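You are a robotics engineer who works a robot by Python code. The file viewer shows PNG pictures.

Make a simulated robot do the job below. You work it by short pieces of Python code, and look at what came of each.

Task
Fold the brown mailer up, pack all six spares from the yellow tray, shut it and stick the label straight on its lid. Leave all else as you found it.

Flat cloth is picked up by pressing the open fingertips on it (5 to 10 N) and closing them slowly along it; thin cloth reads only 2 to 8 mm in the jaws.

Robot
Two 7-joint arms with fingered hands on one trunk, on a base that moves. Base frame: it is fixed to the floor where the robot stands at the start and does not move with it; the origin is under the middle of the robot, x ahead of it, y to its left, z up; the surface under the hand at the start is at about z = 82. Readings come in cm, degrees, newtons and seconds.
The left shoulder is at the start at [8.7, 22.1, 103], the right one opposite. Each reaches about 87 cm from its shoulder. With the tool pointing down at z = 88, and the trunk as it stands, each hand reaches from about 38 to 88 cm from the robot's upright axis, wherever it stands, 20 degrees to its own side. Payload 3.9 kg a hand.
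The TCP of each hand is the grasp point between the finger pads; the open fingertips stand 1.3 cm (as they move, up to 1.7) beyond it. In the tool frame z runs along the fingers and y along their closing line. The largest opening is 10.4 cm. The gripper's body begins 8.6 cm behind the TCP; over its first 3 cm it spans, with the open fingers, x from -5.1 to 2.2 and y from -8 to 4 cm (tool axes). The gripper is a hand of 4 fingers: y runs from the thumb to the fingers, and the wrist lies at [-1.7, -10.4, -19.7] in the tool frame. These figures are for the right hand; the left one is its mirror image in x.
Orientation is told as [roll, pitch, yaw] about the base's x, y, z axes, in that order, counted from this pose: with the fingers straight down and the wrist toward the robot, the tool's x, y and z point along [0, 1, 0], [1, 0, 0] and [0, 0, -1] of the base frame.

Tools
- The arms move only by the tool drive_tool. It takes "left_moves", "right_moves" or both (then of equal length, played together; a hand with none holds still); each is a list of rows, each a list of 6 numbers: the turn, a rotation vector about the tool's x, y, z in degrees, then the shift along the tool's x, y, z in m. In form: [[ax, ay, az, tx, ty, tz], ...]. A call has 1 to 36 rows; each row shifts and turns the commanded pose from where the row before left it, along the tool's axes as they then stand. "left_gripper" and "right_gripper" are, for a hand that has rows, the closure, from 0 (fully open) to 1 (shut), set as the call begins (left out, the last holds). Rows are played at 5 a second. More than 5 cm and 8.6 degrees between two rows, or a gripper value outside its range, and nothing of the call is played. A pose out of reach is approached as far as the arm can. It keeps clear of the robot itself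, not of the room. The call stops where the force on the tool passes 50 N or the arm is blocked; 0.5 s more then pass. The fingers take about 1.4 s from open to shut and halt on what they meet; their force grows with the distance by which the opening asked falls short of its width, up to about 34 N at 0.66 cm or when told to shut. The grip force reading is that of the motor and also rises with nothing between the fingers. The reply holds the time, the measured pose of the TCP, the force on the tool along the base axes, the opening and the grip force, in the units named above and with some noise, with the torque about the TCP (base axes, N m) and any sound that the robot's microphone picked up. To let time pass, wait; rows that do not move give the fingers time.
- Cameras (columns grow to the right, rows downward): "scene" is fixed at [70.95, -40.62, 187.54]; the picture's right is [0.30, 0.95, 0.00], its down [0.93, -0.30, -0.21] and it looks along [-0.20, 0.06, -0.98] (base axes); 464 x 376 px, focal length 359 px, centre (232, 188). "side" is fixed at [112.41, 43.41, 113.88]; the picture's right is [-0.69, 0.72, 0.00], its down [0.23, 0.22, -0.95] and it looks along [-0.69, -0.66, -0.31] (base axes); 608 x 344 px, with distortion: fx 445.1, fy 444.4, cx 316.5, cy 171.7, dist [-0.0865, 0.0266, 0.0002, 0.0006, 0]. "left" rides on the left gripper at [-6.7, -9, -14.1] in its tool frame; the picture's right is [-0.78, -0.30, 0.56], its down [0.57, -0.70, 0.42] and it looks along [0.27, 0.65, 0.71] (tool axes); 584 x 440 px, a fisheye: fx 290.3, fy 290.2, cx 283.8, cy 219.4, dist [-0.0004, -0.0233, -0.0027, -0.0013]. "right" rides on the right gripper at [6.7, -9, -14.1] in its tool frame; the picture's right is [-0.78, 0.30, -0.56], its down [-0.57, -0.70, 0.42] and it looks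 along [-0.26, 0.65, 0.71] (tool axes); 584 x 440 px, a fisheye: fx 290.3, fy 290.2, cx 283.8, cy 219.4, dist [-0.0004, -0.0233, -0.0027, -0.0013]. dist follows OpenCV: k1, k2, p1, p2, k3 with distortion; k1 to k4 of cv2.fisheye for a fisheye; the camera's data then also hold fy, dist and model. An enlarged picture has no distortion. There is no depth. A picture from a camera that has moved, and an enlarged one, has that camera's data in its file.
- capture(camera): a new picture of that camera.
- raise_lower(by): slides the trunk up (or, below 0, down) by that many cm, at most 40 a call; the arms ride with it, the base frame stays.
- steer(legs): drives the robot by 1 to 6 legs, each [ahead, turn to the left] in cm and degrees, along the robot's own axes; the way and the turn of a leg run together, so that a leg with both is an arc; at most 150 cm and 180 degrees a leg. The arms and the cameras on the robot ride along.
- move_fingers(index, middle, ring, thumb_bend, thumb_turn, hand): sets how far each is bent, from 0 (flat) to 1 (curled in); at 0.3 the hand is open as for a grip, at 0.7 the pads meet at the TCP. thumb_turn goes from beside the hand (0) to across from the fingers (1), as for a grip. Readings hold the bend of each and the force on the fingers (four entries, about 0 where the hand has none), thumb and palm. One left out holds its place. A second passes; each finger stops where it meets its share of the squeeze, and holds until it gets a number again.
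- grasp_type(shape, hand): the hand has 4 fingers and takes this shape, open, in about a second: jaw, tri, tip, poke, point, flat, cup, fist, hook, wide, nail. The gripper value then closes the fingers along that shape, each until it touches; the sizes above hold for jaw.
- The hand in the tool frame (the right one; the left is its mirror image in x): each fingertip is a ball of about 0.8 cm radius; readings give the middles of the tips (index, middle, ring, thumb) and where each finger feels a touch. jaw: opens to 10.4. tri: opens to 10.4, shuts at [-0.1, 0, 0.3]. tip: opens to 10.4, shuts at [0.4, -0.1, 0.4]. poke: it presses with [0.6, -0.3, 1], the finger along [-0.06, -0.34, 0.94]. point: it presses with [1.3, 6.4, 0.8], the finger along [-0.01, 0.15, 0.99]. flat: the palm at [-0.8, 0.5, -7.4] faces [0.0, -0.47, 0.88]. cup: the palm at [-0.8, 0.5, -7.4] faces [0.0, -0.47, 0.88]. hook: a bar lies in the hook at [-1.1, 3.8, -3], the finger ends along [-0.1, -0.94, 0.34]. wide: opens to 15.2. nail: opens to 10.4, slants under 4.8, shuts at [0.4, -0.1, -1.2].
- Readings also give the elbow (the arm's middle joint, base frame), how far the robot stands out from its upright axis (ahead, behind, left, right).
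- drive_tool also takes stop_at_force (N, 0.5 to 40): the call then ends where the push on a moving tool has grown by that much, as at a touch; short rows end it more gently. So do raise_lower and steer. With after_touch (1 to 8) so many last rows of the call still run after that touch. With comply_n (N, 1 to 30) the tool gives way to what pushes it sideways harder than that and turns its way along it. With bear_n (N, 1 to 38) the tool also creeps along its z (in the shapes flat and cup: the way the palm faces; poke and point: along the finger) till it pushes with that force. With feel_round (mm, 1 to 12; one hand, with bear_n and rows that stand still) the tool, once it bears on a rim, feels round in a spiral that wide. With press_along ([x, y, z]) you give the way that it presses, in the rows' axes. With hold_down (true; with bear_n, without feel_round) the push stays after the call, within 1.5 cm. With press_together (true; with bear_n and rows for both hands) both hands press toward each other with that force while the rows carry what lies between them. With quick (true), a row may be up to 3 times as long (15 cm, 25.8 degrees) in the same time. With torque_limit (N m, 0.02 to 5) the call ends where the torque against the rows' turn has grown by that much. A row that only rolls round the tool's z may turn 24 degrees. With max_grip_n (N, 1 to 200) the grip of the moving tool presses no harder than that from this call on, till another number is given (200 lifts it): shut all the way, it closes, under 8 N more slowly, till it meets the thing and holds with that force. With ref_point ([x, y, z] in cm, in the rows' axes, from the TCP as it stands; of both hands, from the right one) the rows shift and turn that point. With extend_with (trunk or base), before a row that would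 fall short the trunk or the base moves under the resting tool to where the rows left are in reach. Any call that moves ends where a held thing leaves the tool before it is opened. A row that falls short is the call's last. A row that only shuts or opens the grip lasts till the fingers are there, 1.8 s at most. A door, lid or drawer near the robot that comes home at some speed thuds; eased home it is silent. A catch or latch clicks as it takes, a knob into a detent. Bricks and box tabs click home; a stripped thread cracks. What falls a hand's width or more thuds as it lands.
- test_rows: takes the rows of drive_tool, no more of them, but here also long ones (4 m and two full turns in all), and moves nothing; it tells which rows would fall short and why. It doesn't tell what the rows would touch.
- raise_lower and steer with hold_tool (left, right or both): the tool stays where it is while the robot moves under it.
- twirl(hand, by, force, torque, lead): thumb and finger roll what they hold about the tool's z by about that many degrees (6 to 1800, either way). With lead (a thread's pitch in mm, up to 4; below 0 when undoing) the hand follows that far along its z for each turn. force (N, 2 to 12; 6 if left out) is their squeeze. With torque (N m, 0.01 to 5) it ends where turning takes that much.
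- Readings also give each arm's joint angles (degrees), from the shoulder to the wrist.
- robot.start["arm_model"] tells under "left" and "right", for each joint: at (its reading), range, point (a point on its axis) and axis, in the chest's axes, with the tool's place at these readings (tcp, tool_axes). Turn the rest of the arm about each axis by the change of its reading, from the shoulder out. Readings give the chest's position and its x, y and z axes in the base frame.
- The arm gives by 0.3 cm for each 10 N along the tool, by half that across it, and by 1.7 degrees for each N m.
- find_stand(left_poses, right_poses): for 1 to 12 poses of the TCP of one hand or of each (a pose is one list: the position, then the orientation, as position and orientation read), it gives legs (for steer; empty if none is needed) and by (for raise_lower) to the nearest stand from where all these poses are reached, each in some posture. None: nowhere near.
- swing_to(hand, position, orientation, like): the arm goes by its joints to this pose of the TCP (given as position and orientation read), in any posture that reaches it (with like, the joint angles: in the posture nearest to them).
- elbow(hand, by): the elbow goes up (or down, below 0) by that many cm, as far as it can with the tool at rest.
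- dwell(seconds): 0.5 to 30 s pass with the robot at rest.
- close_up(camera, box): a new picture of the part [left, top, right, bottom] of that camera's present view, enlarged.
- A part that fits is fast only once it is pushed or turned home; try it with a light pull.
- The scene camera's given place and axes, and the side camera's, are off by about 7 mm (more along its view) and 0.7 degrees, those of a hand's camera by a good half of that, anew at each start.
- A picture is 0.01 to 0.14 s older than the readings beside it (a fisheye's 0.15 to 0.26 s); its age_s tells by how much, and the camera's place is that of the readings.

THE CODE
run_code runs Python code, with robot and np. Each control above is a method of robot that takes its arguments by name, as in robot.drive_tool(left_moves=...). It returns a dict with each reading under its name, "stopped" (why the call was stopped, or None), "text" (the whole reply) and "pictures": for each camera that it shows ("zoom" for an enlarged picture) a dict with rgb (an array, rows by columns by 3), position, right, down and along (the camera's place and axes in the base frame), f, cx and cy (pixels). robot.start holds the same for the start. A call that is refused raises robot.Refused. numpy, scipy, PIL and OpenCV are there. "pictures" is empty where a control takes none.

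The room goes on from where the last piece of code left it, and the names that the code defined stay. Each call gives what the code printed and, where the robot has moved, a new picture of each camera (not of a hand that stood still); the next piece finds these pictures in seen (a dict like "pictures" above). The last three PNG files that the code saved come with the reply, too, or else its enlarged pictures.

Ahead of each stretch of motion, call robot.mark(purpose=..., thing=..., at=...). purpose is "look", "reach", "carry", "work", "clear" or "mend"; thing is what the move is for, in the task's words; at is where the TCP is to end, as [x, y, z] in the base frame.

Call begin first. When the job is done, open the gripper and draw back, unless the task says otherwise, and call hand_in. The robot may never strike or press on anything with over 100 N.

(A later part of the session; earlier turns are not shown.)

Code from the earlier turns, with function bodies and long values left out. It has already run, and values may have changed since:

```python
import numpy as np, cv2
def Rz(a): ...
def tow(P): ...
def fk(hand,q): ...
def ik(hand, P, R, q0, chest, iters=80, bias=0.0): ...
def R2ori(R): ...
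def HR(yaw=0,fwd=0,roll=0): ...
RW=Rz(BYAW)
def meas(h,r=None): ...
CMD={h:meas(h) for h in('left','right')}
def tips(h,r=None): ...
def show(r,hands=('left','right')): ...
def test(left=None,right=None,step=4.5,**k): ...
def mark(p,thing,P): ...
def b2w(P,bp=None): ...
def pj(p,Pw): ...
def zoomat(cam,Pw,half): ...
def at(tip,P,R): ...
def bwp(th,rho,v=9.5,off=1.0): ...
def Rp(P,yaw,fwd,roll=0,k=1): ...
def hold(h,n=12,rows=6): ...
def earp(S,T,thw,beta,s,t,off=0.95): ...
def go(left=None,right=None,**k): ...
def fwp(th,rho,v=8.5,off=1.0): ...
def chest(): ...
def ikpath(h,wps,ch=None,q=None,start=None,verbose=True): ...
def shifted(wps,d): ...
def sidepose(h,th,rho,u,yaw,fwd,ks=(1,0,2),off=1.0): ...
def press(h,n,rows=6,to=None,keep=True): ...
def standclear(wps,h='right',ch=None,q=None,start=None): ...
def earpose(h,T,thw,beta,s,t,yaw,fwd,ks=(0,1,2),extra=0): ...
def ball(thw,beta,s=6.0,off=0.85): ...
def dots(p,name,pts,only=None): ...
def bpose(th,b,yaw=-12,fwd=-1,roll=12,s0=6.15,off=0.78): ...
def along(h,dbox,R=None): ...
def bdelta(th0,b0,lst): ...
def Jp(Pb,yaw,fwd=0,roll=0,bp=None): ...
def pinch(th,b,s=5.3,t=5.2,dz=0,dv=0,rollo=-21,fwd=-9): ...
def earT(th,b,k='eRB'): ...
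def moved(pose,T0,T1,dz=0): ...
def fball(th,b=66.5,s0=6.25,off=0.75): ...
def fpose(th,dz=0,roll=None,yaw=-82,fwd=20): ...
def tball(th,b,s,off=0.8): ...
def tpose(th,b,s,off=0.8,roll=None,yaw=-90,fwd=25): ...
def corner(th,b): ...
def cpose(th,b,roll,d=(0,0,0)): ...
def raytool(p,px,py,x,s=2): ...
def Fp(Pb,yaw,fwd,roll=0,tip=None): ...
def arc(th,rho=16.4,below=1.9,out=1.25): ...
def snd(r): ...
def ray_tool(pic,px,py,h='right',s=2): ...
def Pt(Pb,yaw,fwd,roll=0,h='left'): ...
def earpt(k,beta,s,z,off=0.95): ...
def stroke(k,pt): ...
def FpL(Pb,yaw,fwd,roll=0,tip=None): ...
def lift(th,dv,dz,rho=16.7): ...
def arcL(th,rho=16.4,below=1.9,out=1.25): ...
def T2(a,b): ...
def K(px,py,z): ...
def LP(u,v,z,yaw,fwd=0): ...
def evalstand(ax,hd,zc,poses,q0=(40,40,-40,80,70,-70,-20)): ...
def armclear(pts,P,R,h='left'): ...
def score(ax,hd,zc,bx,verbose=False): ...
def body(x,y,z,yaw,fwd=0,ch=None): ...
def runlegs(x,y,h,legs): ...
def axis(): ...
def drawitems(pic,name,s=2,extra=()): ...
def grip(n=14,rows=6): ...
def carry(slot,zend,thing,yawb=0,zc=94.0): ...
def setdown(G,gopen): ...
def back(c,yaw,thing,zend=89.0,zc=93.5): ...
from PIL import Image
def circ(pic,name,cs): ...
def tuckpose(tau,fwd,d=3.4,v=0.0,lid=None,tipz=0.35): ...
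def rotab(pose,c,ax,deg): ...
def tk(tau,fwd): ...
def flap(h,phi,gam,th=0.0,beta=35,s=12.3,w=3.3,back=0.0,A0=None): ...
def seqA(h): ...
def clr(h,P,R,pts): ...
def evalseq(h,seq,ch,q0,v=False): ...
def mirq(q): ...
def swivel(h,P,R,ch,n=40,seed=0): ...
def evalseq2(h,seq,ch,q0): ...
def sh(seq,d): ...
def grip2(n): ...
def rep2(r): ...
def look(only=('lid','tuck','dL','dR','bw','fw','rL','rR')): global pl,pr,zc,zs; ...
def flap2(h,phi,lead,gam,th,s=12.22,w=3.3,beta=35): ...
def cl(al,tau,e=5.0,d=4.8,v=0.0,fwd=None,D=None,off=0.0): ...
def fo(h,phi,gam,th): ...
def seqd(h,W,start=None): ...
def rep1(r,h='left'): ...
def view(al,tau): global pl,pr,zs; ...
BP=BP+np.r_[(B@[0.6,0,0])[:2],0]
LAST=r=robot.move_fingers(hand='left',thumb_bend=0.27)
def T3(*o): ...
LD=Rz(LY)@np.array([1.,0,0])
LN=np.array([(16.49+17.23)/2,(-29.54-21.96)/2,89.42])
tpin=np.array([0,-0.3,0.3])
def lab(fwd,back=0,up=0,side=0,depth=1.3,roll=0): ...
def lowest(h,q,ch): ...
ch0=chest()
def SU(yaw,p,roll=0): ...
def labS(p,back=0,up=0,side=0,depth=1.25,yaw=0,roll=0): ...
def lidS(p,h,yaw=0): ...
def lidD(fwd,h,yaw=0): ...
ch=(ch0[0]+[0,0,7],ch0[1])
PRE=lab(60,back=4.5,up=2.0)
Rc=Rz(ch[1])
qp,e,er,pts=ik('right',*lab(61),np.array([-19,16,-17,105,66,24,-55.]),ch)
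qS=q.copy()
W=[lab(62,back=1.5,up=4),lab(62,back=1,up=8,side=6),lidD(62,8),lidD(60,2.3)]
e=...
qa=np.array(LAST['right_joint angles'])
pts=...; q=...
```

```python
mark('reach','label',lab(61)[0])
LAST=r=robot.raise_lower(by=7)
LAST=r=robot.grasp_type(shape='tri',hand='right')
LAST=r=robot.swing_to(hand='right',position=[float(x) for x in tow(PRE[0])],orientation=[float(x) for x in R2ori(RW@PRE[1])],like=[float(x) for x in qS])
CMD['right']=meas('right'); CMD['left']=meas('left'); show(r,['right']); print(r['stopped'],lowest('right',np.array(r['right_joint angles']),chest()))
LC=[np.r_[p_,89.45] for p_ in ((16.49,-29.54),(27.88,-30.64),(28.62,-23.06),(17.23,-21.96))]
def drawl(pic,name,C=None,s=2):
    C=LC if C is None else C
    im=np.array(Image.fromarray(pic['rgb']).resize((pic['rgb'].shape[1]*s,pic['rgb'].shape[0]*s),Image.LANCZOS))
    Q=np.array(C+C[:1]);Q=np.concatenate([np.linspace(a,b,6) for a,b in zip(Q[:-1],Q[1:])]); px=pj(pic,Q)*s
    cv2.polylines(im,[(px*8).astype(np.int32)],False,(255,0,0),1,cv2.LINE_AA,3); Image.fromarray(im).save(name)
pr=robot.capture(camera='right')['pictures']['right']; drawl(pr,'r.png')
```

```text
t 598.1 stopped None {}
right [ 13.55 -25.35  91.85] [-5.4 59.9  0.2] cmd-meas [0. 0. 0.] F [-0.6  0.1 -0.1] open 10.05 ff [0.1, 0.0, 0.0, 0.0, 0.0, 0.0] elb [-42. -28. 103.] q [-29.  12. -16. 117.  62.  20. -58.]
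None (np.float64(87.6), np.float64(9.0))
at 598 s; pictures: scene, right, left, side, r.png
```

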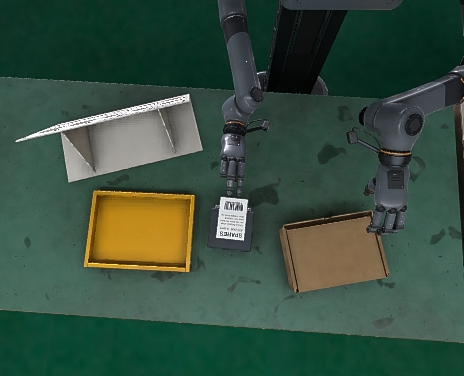

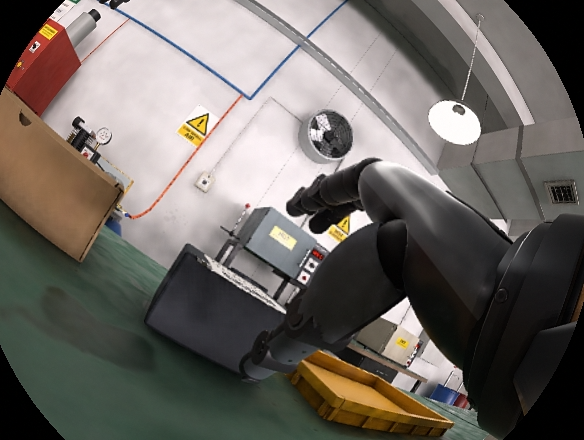

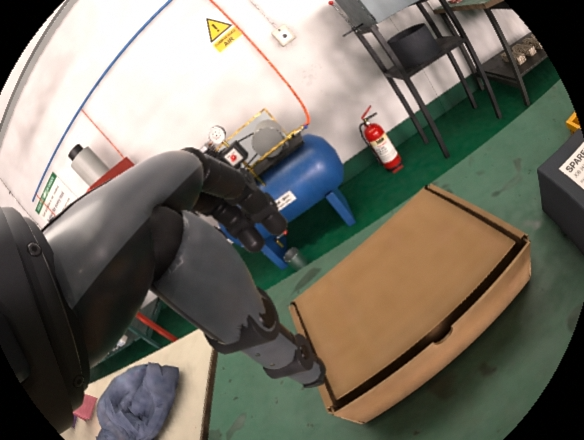

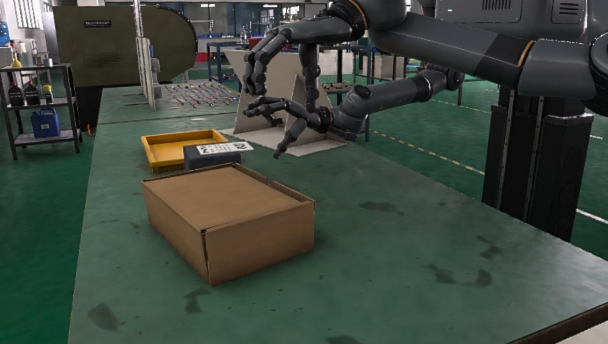

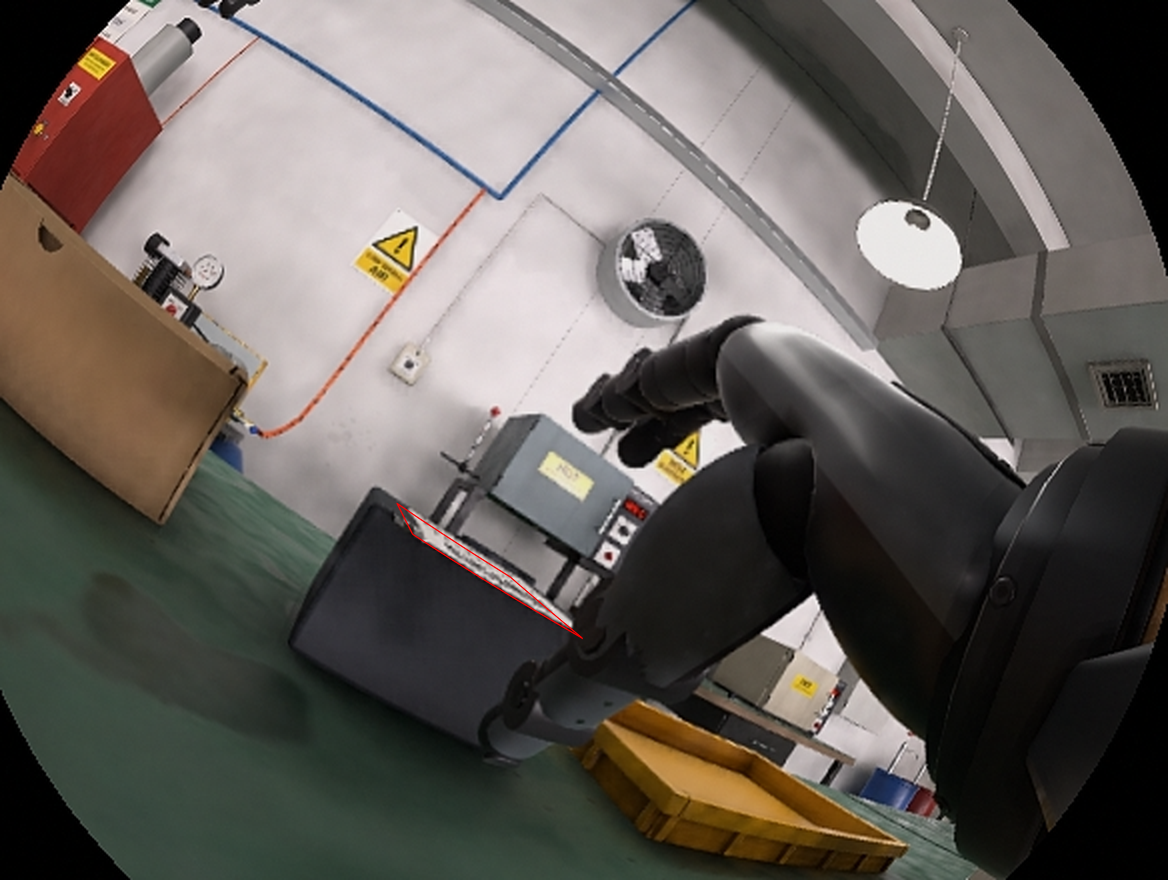

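```python
r=go(right=[lab(61,back=2.5,up=0.3),lab(61)],n=4,rg=0.68,max_grip_n=5)
print(tips('right'),lowest('right',np.array(r['right_joint angles']),chest()))
z=zoomat('right',LN+LD*1.3,60); drawl(z,'r.png')
za=zoomat('side',(19,-26,89),45); drawl(za,'a.png')
```

```text
t 599.4 stopped None {}
right [ 17.95 -25.94  89.78] [-5.6 61.1 -0.3] cmd-meas [0.09 0.08 0.05] F [-0.3 -0.5 -0.8] open 3.79 ff [0.1, 0.0, 0.0, 0.1, 0.0, 0.0] elb [-37. -29. 102.] q [-19.  14. -16. 106.  63.  24. -55.]
  > right joints allow a turn about the tool's z of: [40.0, -330.0]
[[ 19.49 -25.2   91.72]
 [ 19.44 -27.13  91.88]
 [ 12.53 -28.37  91.66]
 [ 16.89 -25.84  87.23]] (np.float64(85.2), np.float64(10.4))
at 599 s; pictures: scene, right, side, r.png, a.png
```

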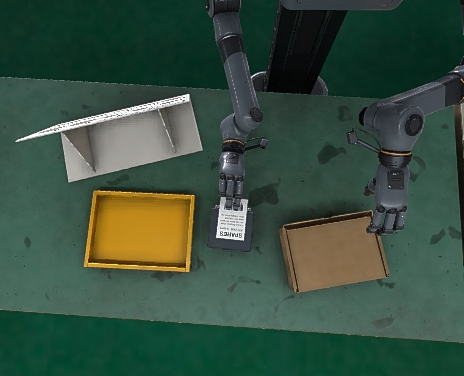

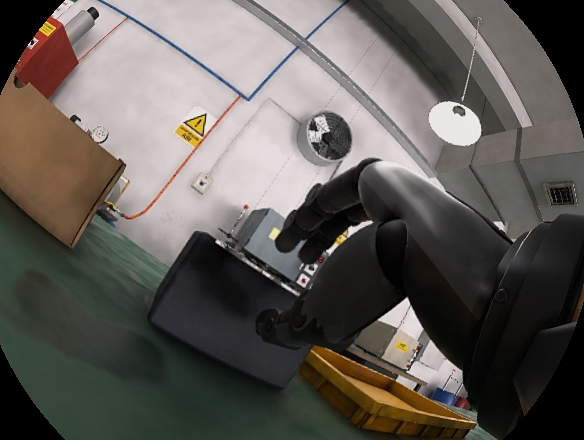

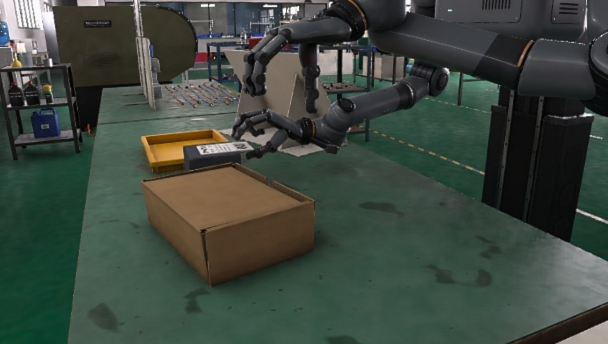

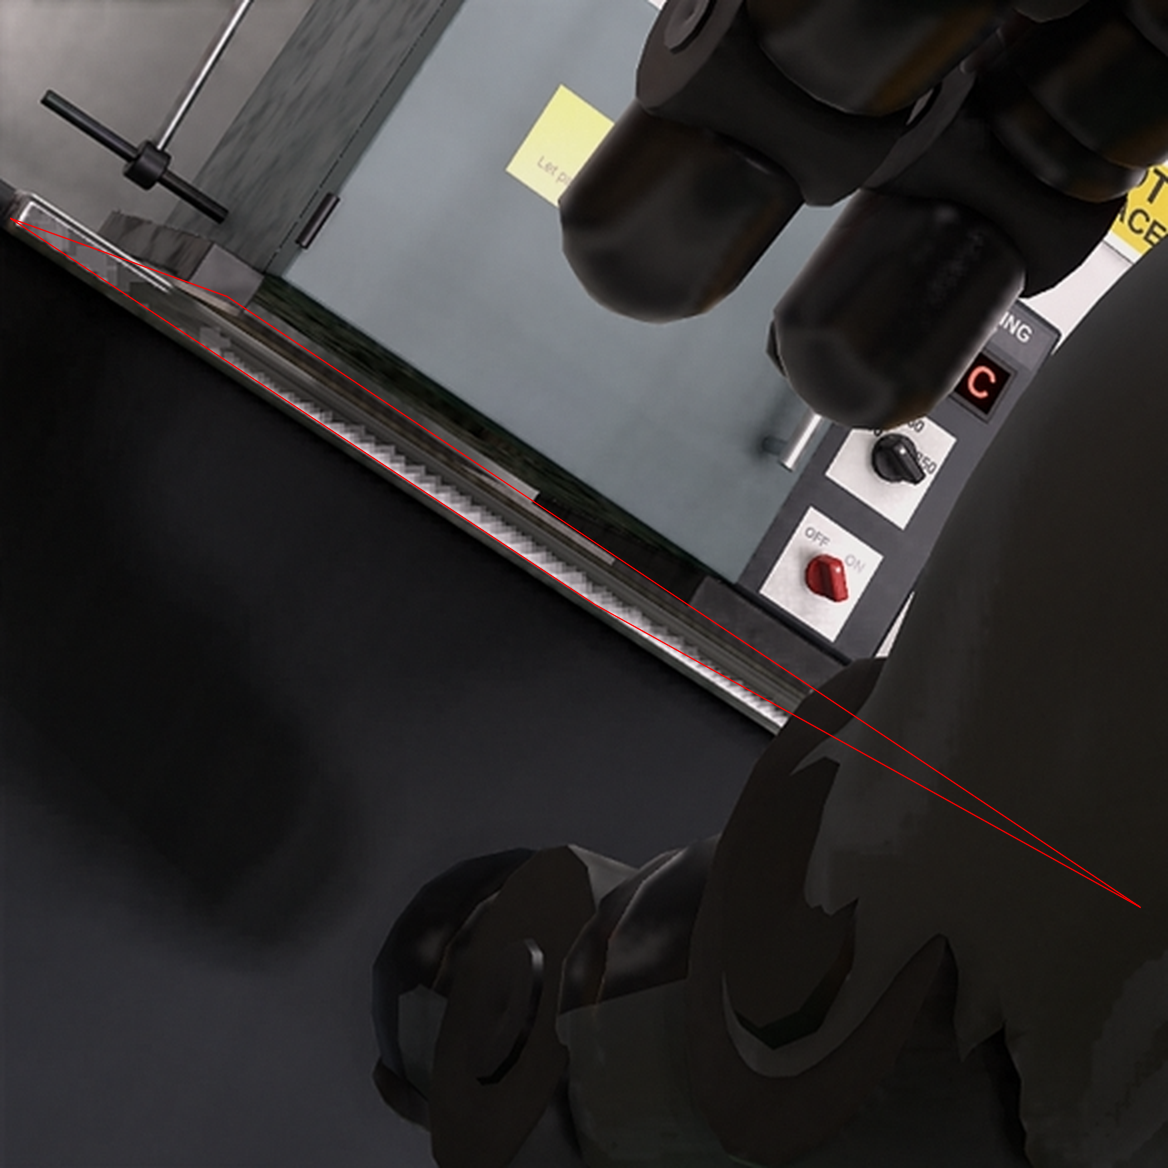

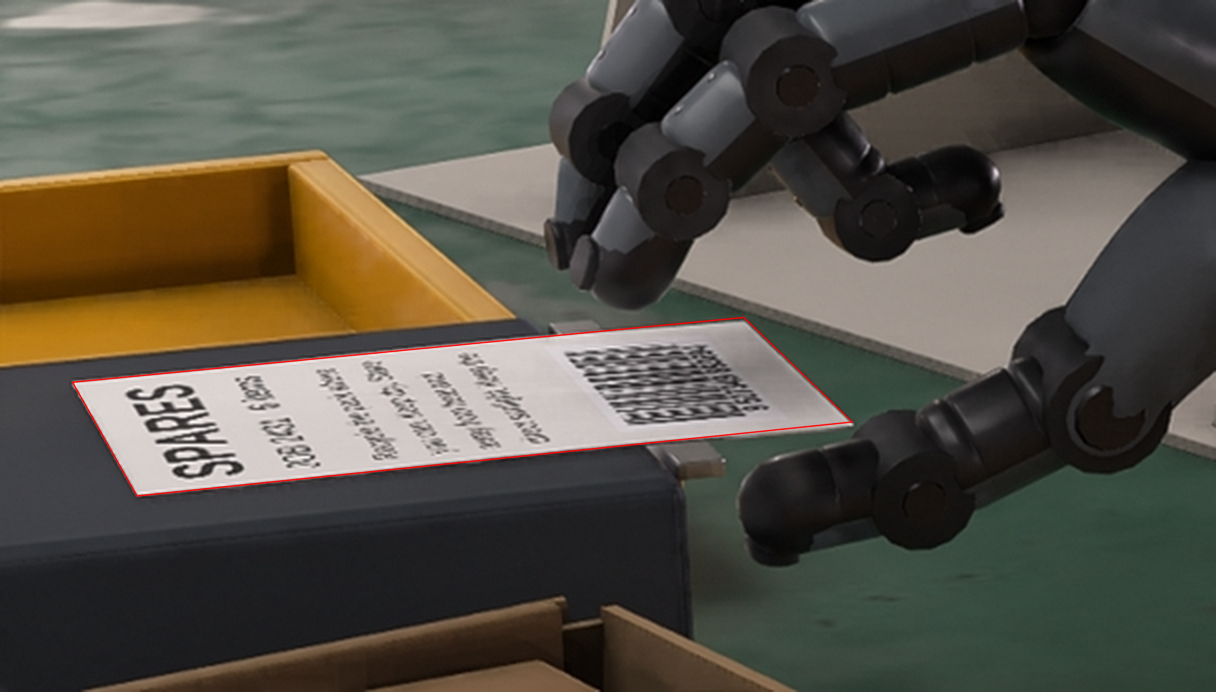

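```python
r=go(right=[lab(61,depth=1.55,up=-0.05)],n=1,rg=1.0,max_grip_n=5,check=False)
if r['right_finger forces'][4]<2.5: r=go(right=[CMD['right']],n=4,rg=1.0,max_grip_n=5,check=False)
print(r['right_fingertips'],r['right_gripper_force'],r['right_torque']); snd(r)
za=zoomat('side',(21,-26,89),45); drawl(za,'a.png')
zb=zoomat('scene',(23,-26,89.4),32); drawl(zb,'b.png')
```

```text
t 600.1 stopped None {}
right [ 18.19 -26.02  89.76] [-5.5 61.1 -0.2] cmd-meas [0.1  0.14 0.02] F [ 0.4 -0.1  0.3] open 2.13 ff [0.0, 0.0, 0.1, 0.0, 0.1, 0.0] elb [-37. -29. 101.] q [-19.  14. -16. 106.  63.  24. -55.]
  > right joints allow a turn about the tool's z of: [40.0, -330.0]
t 601.5 stopped None {}
right [ 18.23 -26.02  89.92] [-5.7 61.1 -0.3] cmd-meas [ 0.06  0.13 -0.14] F [2.4 0.8 2.8] open 0.16 ff [4.3, 1.5, 0.1, 0.1, 3.3, 0.0] elb [-37. -29. 102.] q [-19.  14. -16. 106.  63.  24. -54.]
  > left_mean force: [0.08, -0.01, 0.16]
  > right_mean force: [0.56, 0.31, 1.39]
  > right_touch: [[0.72, 0.06, 0.61], [-1.14, 0.04, 0.62], -, [0.07, -0.51, -0.6]]
  > right joints allow a turn about the tool's z of: [40.0, -330.0]
[[0.73, 0.62, 0.38], [-1.14, 0.61, 0.22], [-3.01, -0.62, -5.9], [-0.04, -0.92, 0.24]] 5.0 [-0.01, -0.04, 0.0]
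[]
at 602 s; pictures: scene, right, side, a.png, b.png
```

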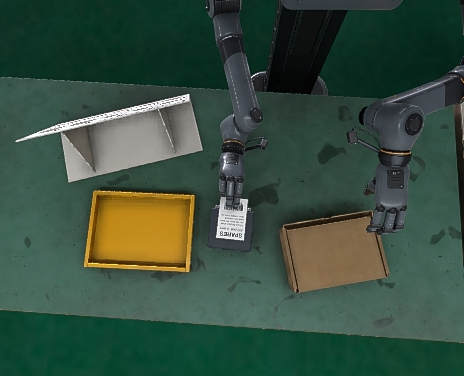

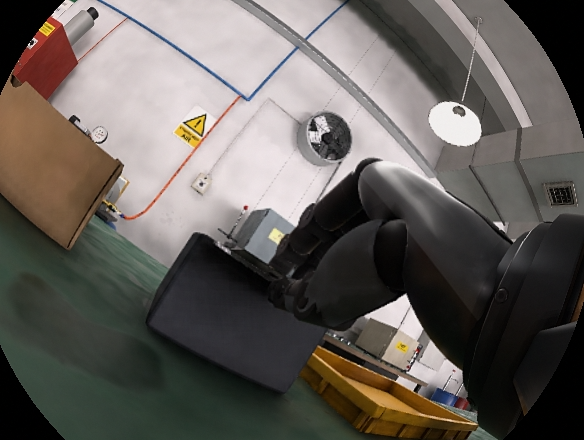

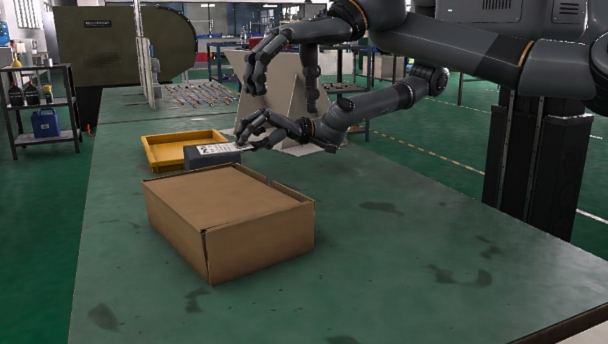

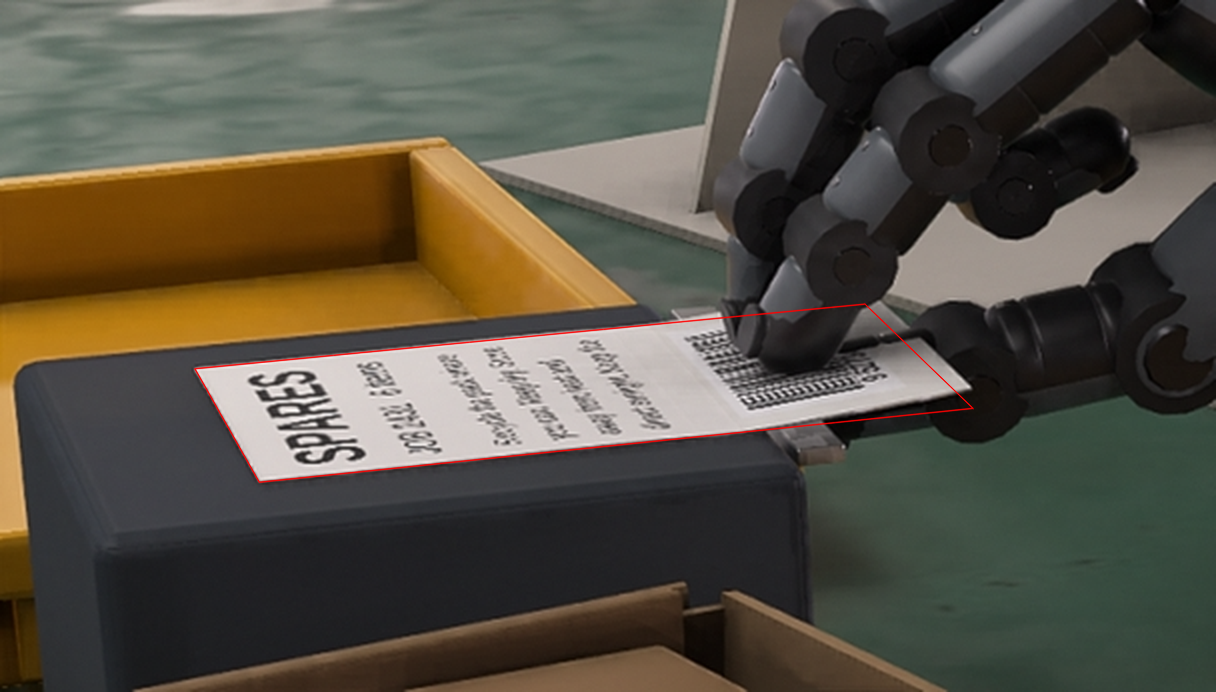

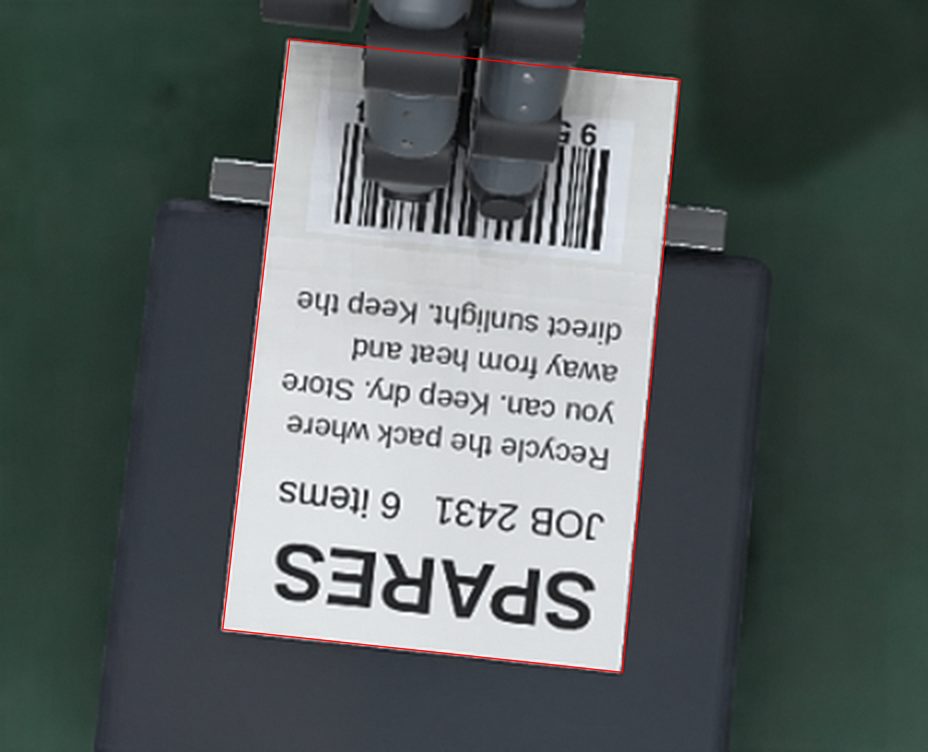

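```python
mark('carry','label',lidD(60,2.3)[0])
P,R=CMD['right']
r=go(right=[(P+[0,0,0.9],R),(P+[0,0,2.2]-LD*0.5,R)],n=4,stop_at_force=6.5,check=False); snd(r)
print(r['right_fingertips'],r['right_gripper_force'],r['right_torque'])
za=zoomat('side',(21,-26,90),45); drawl(za,'a.png')
zb=zoomat('scene',(23,-26,89.4),32); drawl(zb,'b.png')
```

```text
t 602.9 stopped None {}
right [ 17.79 -25.84  91.94] [-5.5 61.1 -0.2] cmd-meas [-0.   -0.    0.04] F [ 0.2  0.3 -0.5] open 0.09 ff [1.9, 0.9, 0.0, 0.0, 3.1, 0.1] elb [-39. -28. 102.] q [-21.  12. -14. 111.  66.  19. -60.]
  > right_touch: [[0.68, -0.15, 0.31], [-1.25, -0.08, 0.24], -, [0.01, -0.22, 0.19]]
  > right joints allow a turn about the tool's z of: [30.0, -330.0]
[]
[[0.66, 0.42, 0.28], [-1.11, 0.6, 0.31], [-3.0, -0.48, -6.28], [-0.04, -0.92, 0.24]] 5.1 [0.03, 0.01, 0.03]
at 603 s; pictures: scene, right, side, a.png, b.png
```

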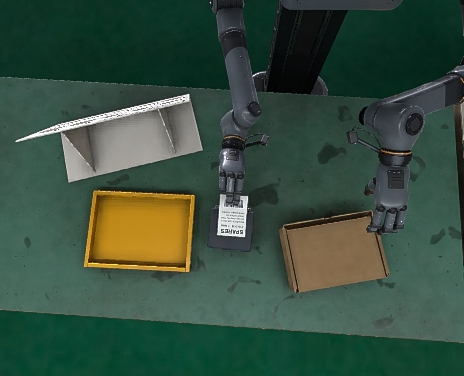

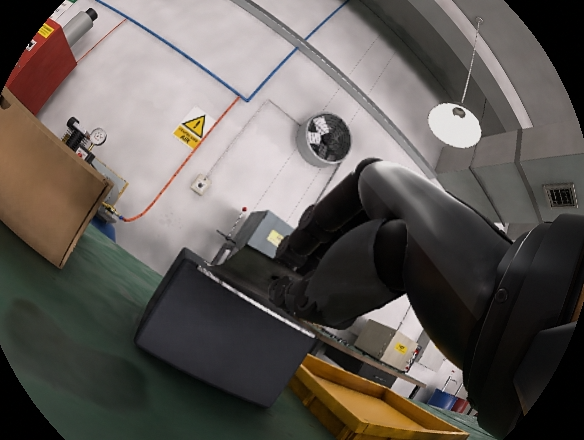

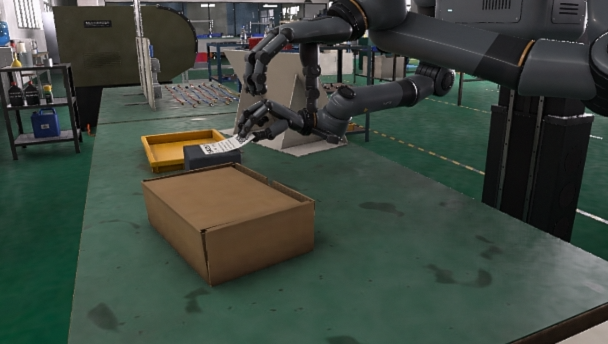

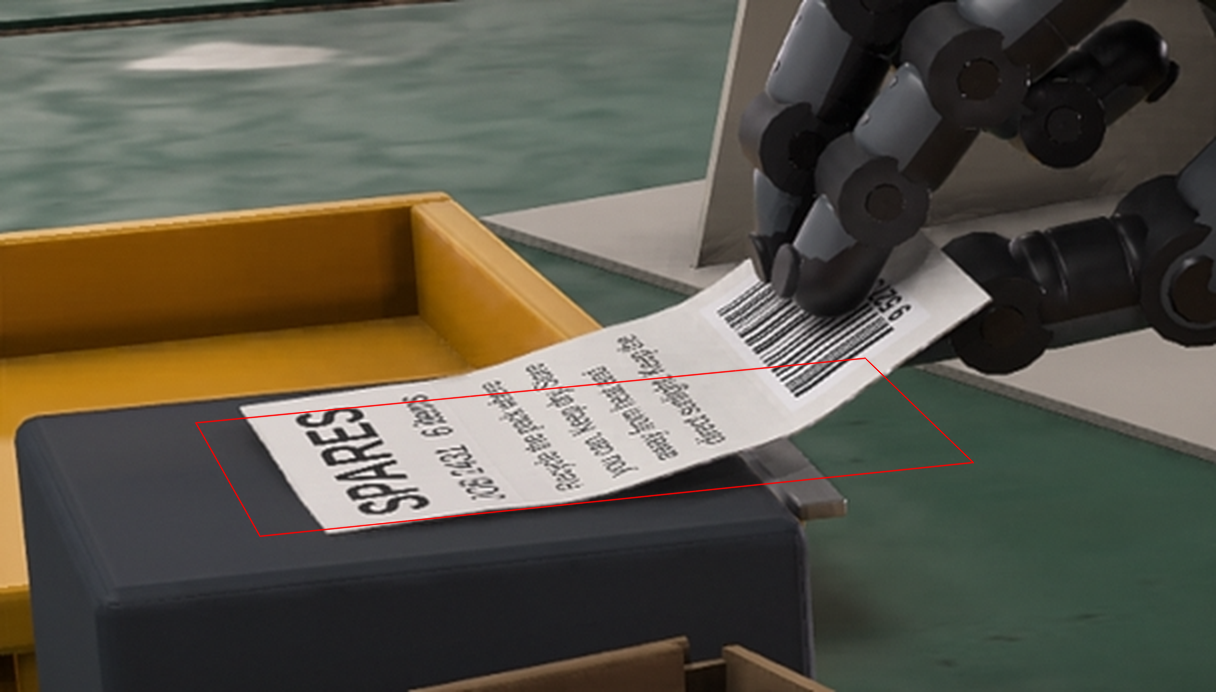

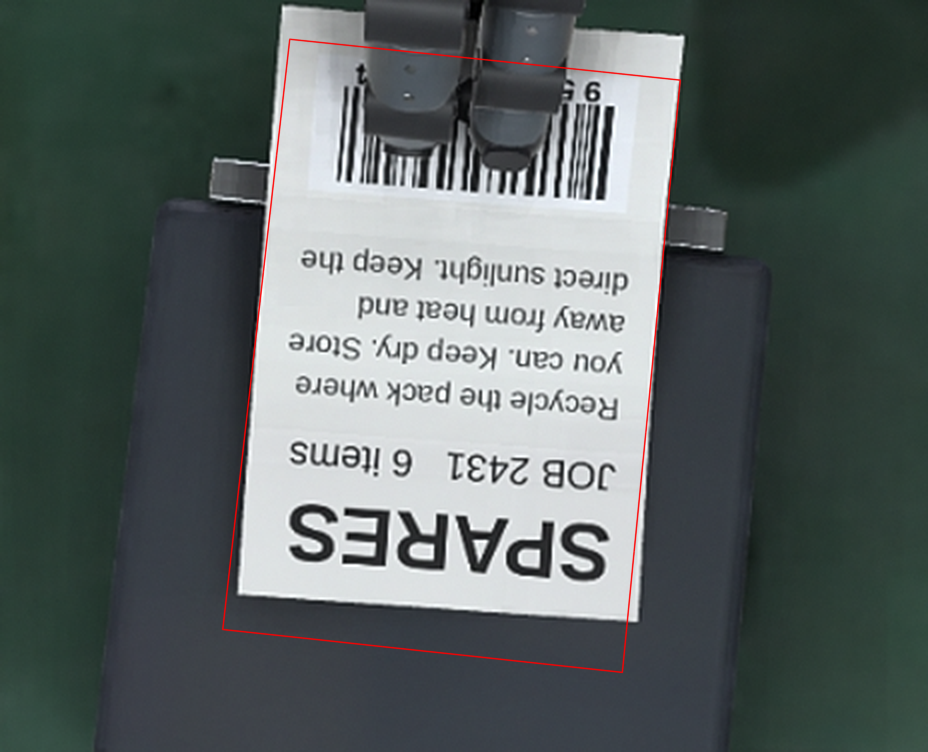

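```python
LAST=robot.grasp_type(shape='point',hand='left'); CMD['left']=meas('left')
P,R=CMD['right']; tp2=np.array([0,-0.2,0.27])
def LR(ub,vb,z,fwd,dy=0): return at(tp2,b2w([ub,vb,z]),HR(BP[2]-1.7+dy,fwd))
WR=[(P+[0,0,3.5]-LD*0.3,HR(-5,68,0)),(np.array([19.5,-18,98.0]),HR(0,72,0)),(np.array([26,-6.5,98.3]),HR(6,70,0)),LR(-2.6,-2.2,97.0,66)]
LH=Pt([3.5,7.0,96.5],-58,10)
WL=[((CMD['left'][0]+LH[0])/2+[0,2,1.5],HR(-25,15,0)),LH]
q=np.array(LAST['right_joint angles'])
for P_,R_ in seqd('right',WR):
    q,e,er,pts=ik('right',P_,R_,q,chest()); print('  ',P_.round(0),q.round(0),round(e,1),pts[3].round(0),*lowest('right',q,chest()))
test(left=WL,right=WR)
mark('carry','label',LR(-3.3,-2.2,92,60)[0])
r=go(left=WL,right=WR,step=3.0); snd(r); print(r['right_fingertips'],lowest('right',np.array(r['right_joint angles']),chest()))
za=zoomat('side',b2w([0,-2,93]),70); Image.fromarray(za['rgb']).resize((1216,688),Image.LANCZOS).save('a0.png')
zb=zoomat('scene',b2w([0,-1,91]),60); Image.fromarray(zb['rgb']).resize((928,752),Image.LANCZOS).save('b0.png')
```

```text
[ 17. -26.  96.] [-21.  19. -18. 113.  62.  28. -53.] 0.0 [-38. -31. 102.] 88.2 9.3
   [ 18. -23.  97.] [-19.  18. -20. 114.  61.  28. -54.] 0.0 [-38. -31. 102.] 89.1 10.9
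   [ 19. -18.  98.] [-15.  16. -25. 112.  60.  29. -56.] 0.0 [-36. -30. 101.] 89.2 13.9
   [ 21. -15.  98.] [-12.  12. -26. 109.  60.  27. -59.] 0.0 [-34. -28. 100.] 89.5 15.1
   [ 23. -11.  98.] [ -8.   8. -27. 106.  61.  25. -61.] 0.0 [-32. -26. 100.] 89.8 16.1
   [25. -8. 98.] [ -3.   5. -27. 101.  62.  24. -64.] 0.0 [-29. -24. 100.] 90.1 16.8
   [27. -4. 98.] [  0.  -0. -26.  96.  63.  21. -67.] 0.0 [-27. -22. 100.] 90.6 18.0
   [29. -1. 97.] [  4.  -6. -25.  91.  65.  18. -71.] 0.0 [-25. -19. 100.] 90.7 19.5
every row is in reach
left fingertips at the last pose, as now bent (base frame): [[80.6, -6.3, 96.6], [79.7, 2.0, 100.6], [81.2, 3.1, 100.7], [78.5, -3.2, 98.5]]
right fingertips at the last pose, as now bent (base frame): [[73.5, -14.1, 97.5], [73.2, -15.8, 97.6], [66.5, -16.5, 99.3], [72.7, -14.6, 96.3]]
t 607.8 stopped None {}
left [30.46 15.04 95.47] [-48.4   9.9   0.1] cmd-meas [-0.25 -0.35 -0.01] F [-0.4  1.  -0.2] open 0.0 ff [0.0, 0.0, 0.0, 0.2, 0.0, 0.0] elb [ -9.  40. 118.] q [ 45.  53. -52.  88.  80. -39. -16.]
right [28.8  -0.85 97.12] [ 7.8 66.1 -0.2] cmd-meas [-0.05 -0.11  0.17] F [ 0.6 -0.3 -0.9] open 0.08 ff [1.9, 0.9, 0.0, 0.0, 3.3, 0.0] elb [-20. -27. 102.] q [ 14.  12. -39.  92.  91.  35. -78.]
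  > right_touch: [[0.68, -0.23, 0.24], [-1.13, -0.09, 0.26], -, [0.0, -0.17, 0.23]]
  > left joints allow a turn about the tool's z of: [60.0, -170.0]
  > right joints allow a turn about the tool's z of: [50.0, -150.0]
[]
[[0.66, 0.42, 0.28], [-1.11, 0.6, 0.31], [-3.0, -0.48, -6.28], [-0.04, -0.92, 0.24]] (np.float64(90.4), np.float64(11.0))
at 608 s; pictures: scene, right, left, side, a0.png, b0.png
```

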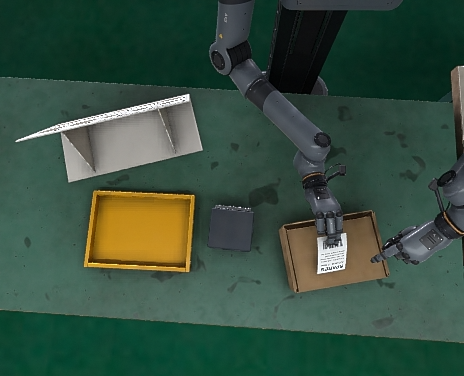

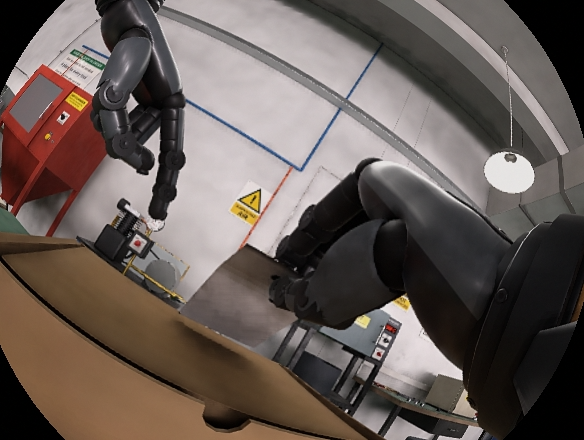

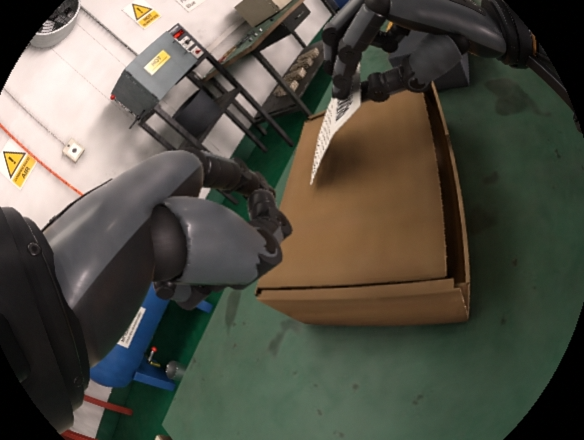

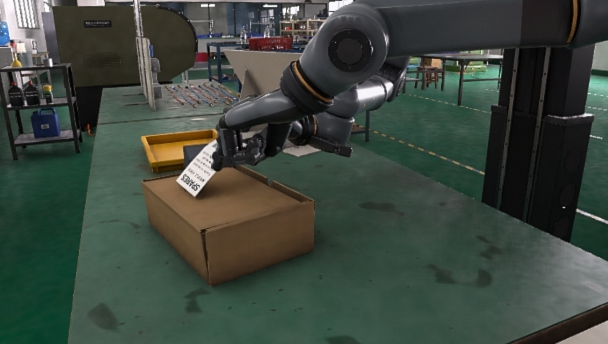

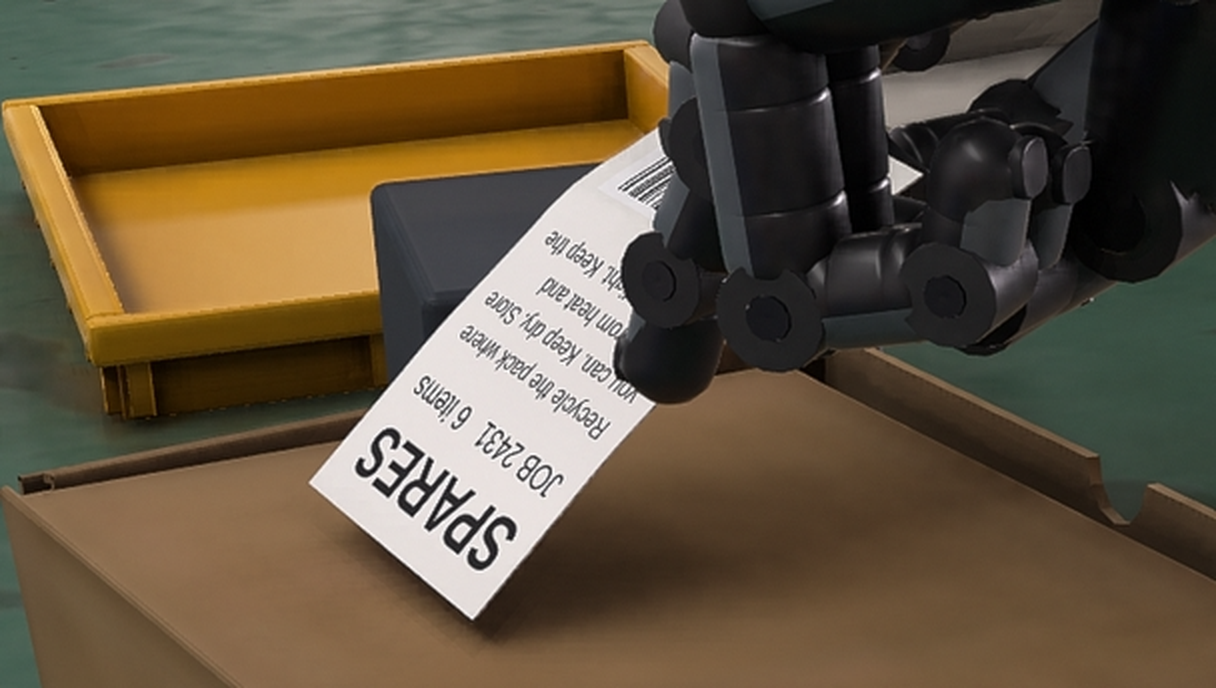

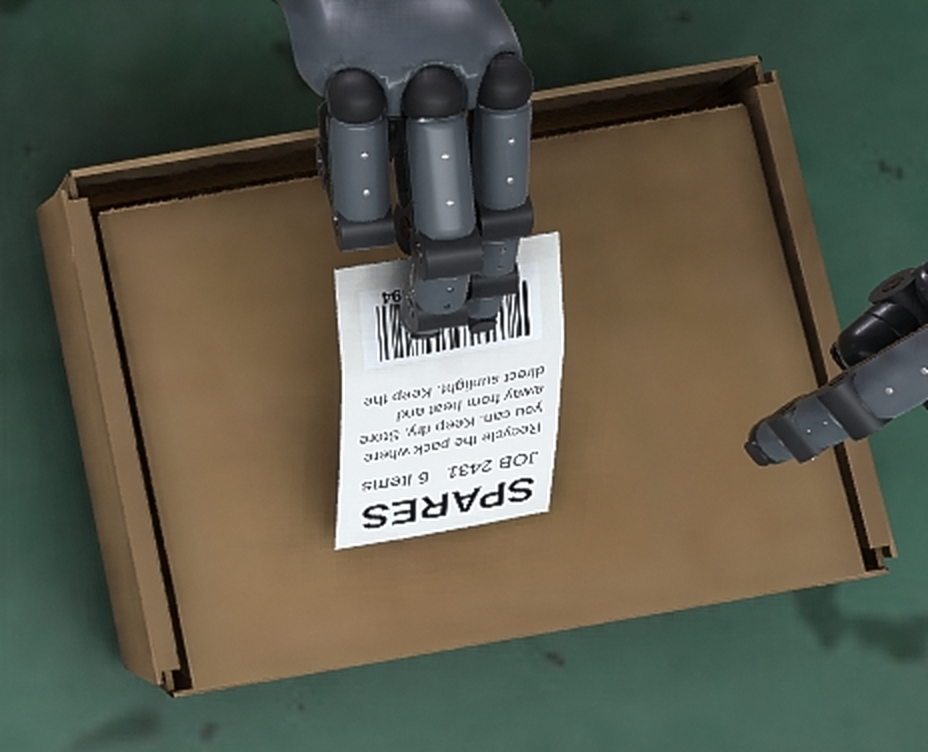

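```python
from PIL import Image
Pc=b2w([1.0,-2.2,93.0])
zb=zoomat('scene',Pc,45)
za=zoomat('side',Pc,70)
zl=zoomat('left',Pc,120)
def sv(p,name,s=2):
    im=Image.fromarray(p['rgb']); im=im.resize((im.width*s,im.height*s),Image.LANCZOS); im.save(name)
sv(zb,'zb.png'); sv(za,'za.png'); sv(zl,'zl.png')
print(zb['rgb'].shape,za['rgb'].shape,zl['rgb'].shape)
```

```text
(376, 464, 3) (346, 608, 3) (584, 584, 3)
at 608 s; pictures: zb.png, za.png, zl.png
```

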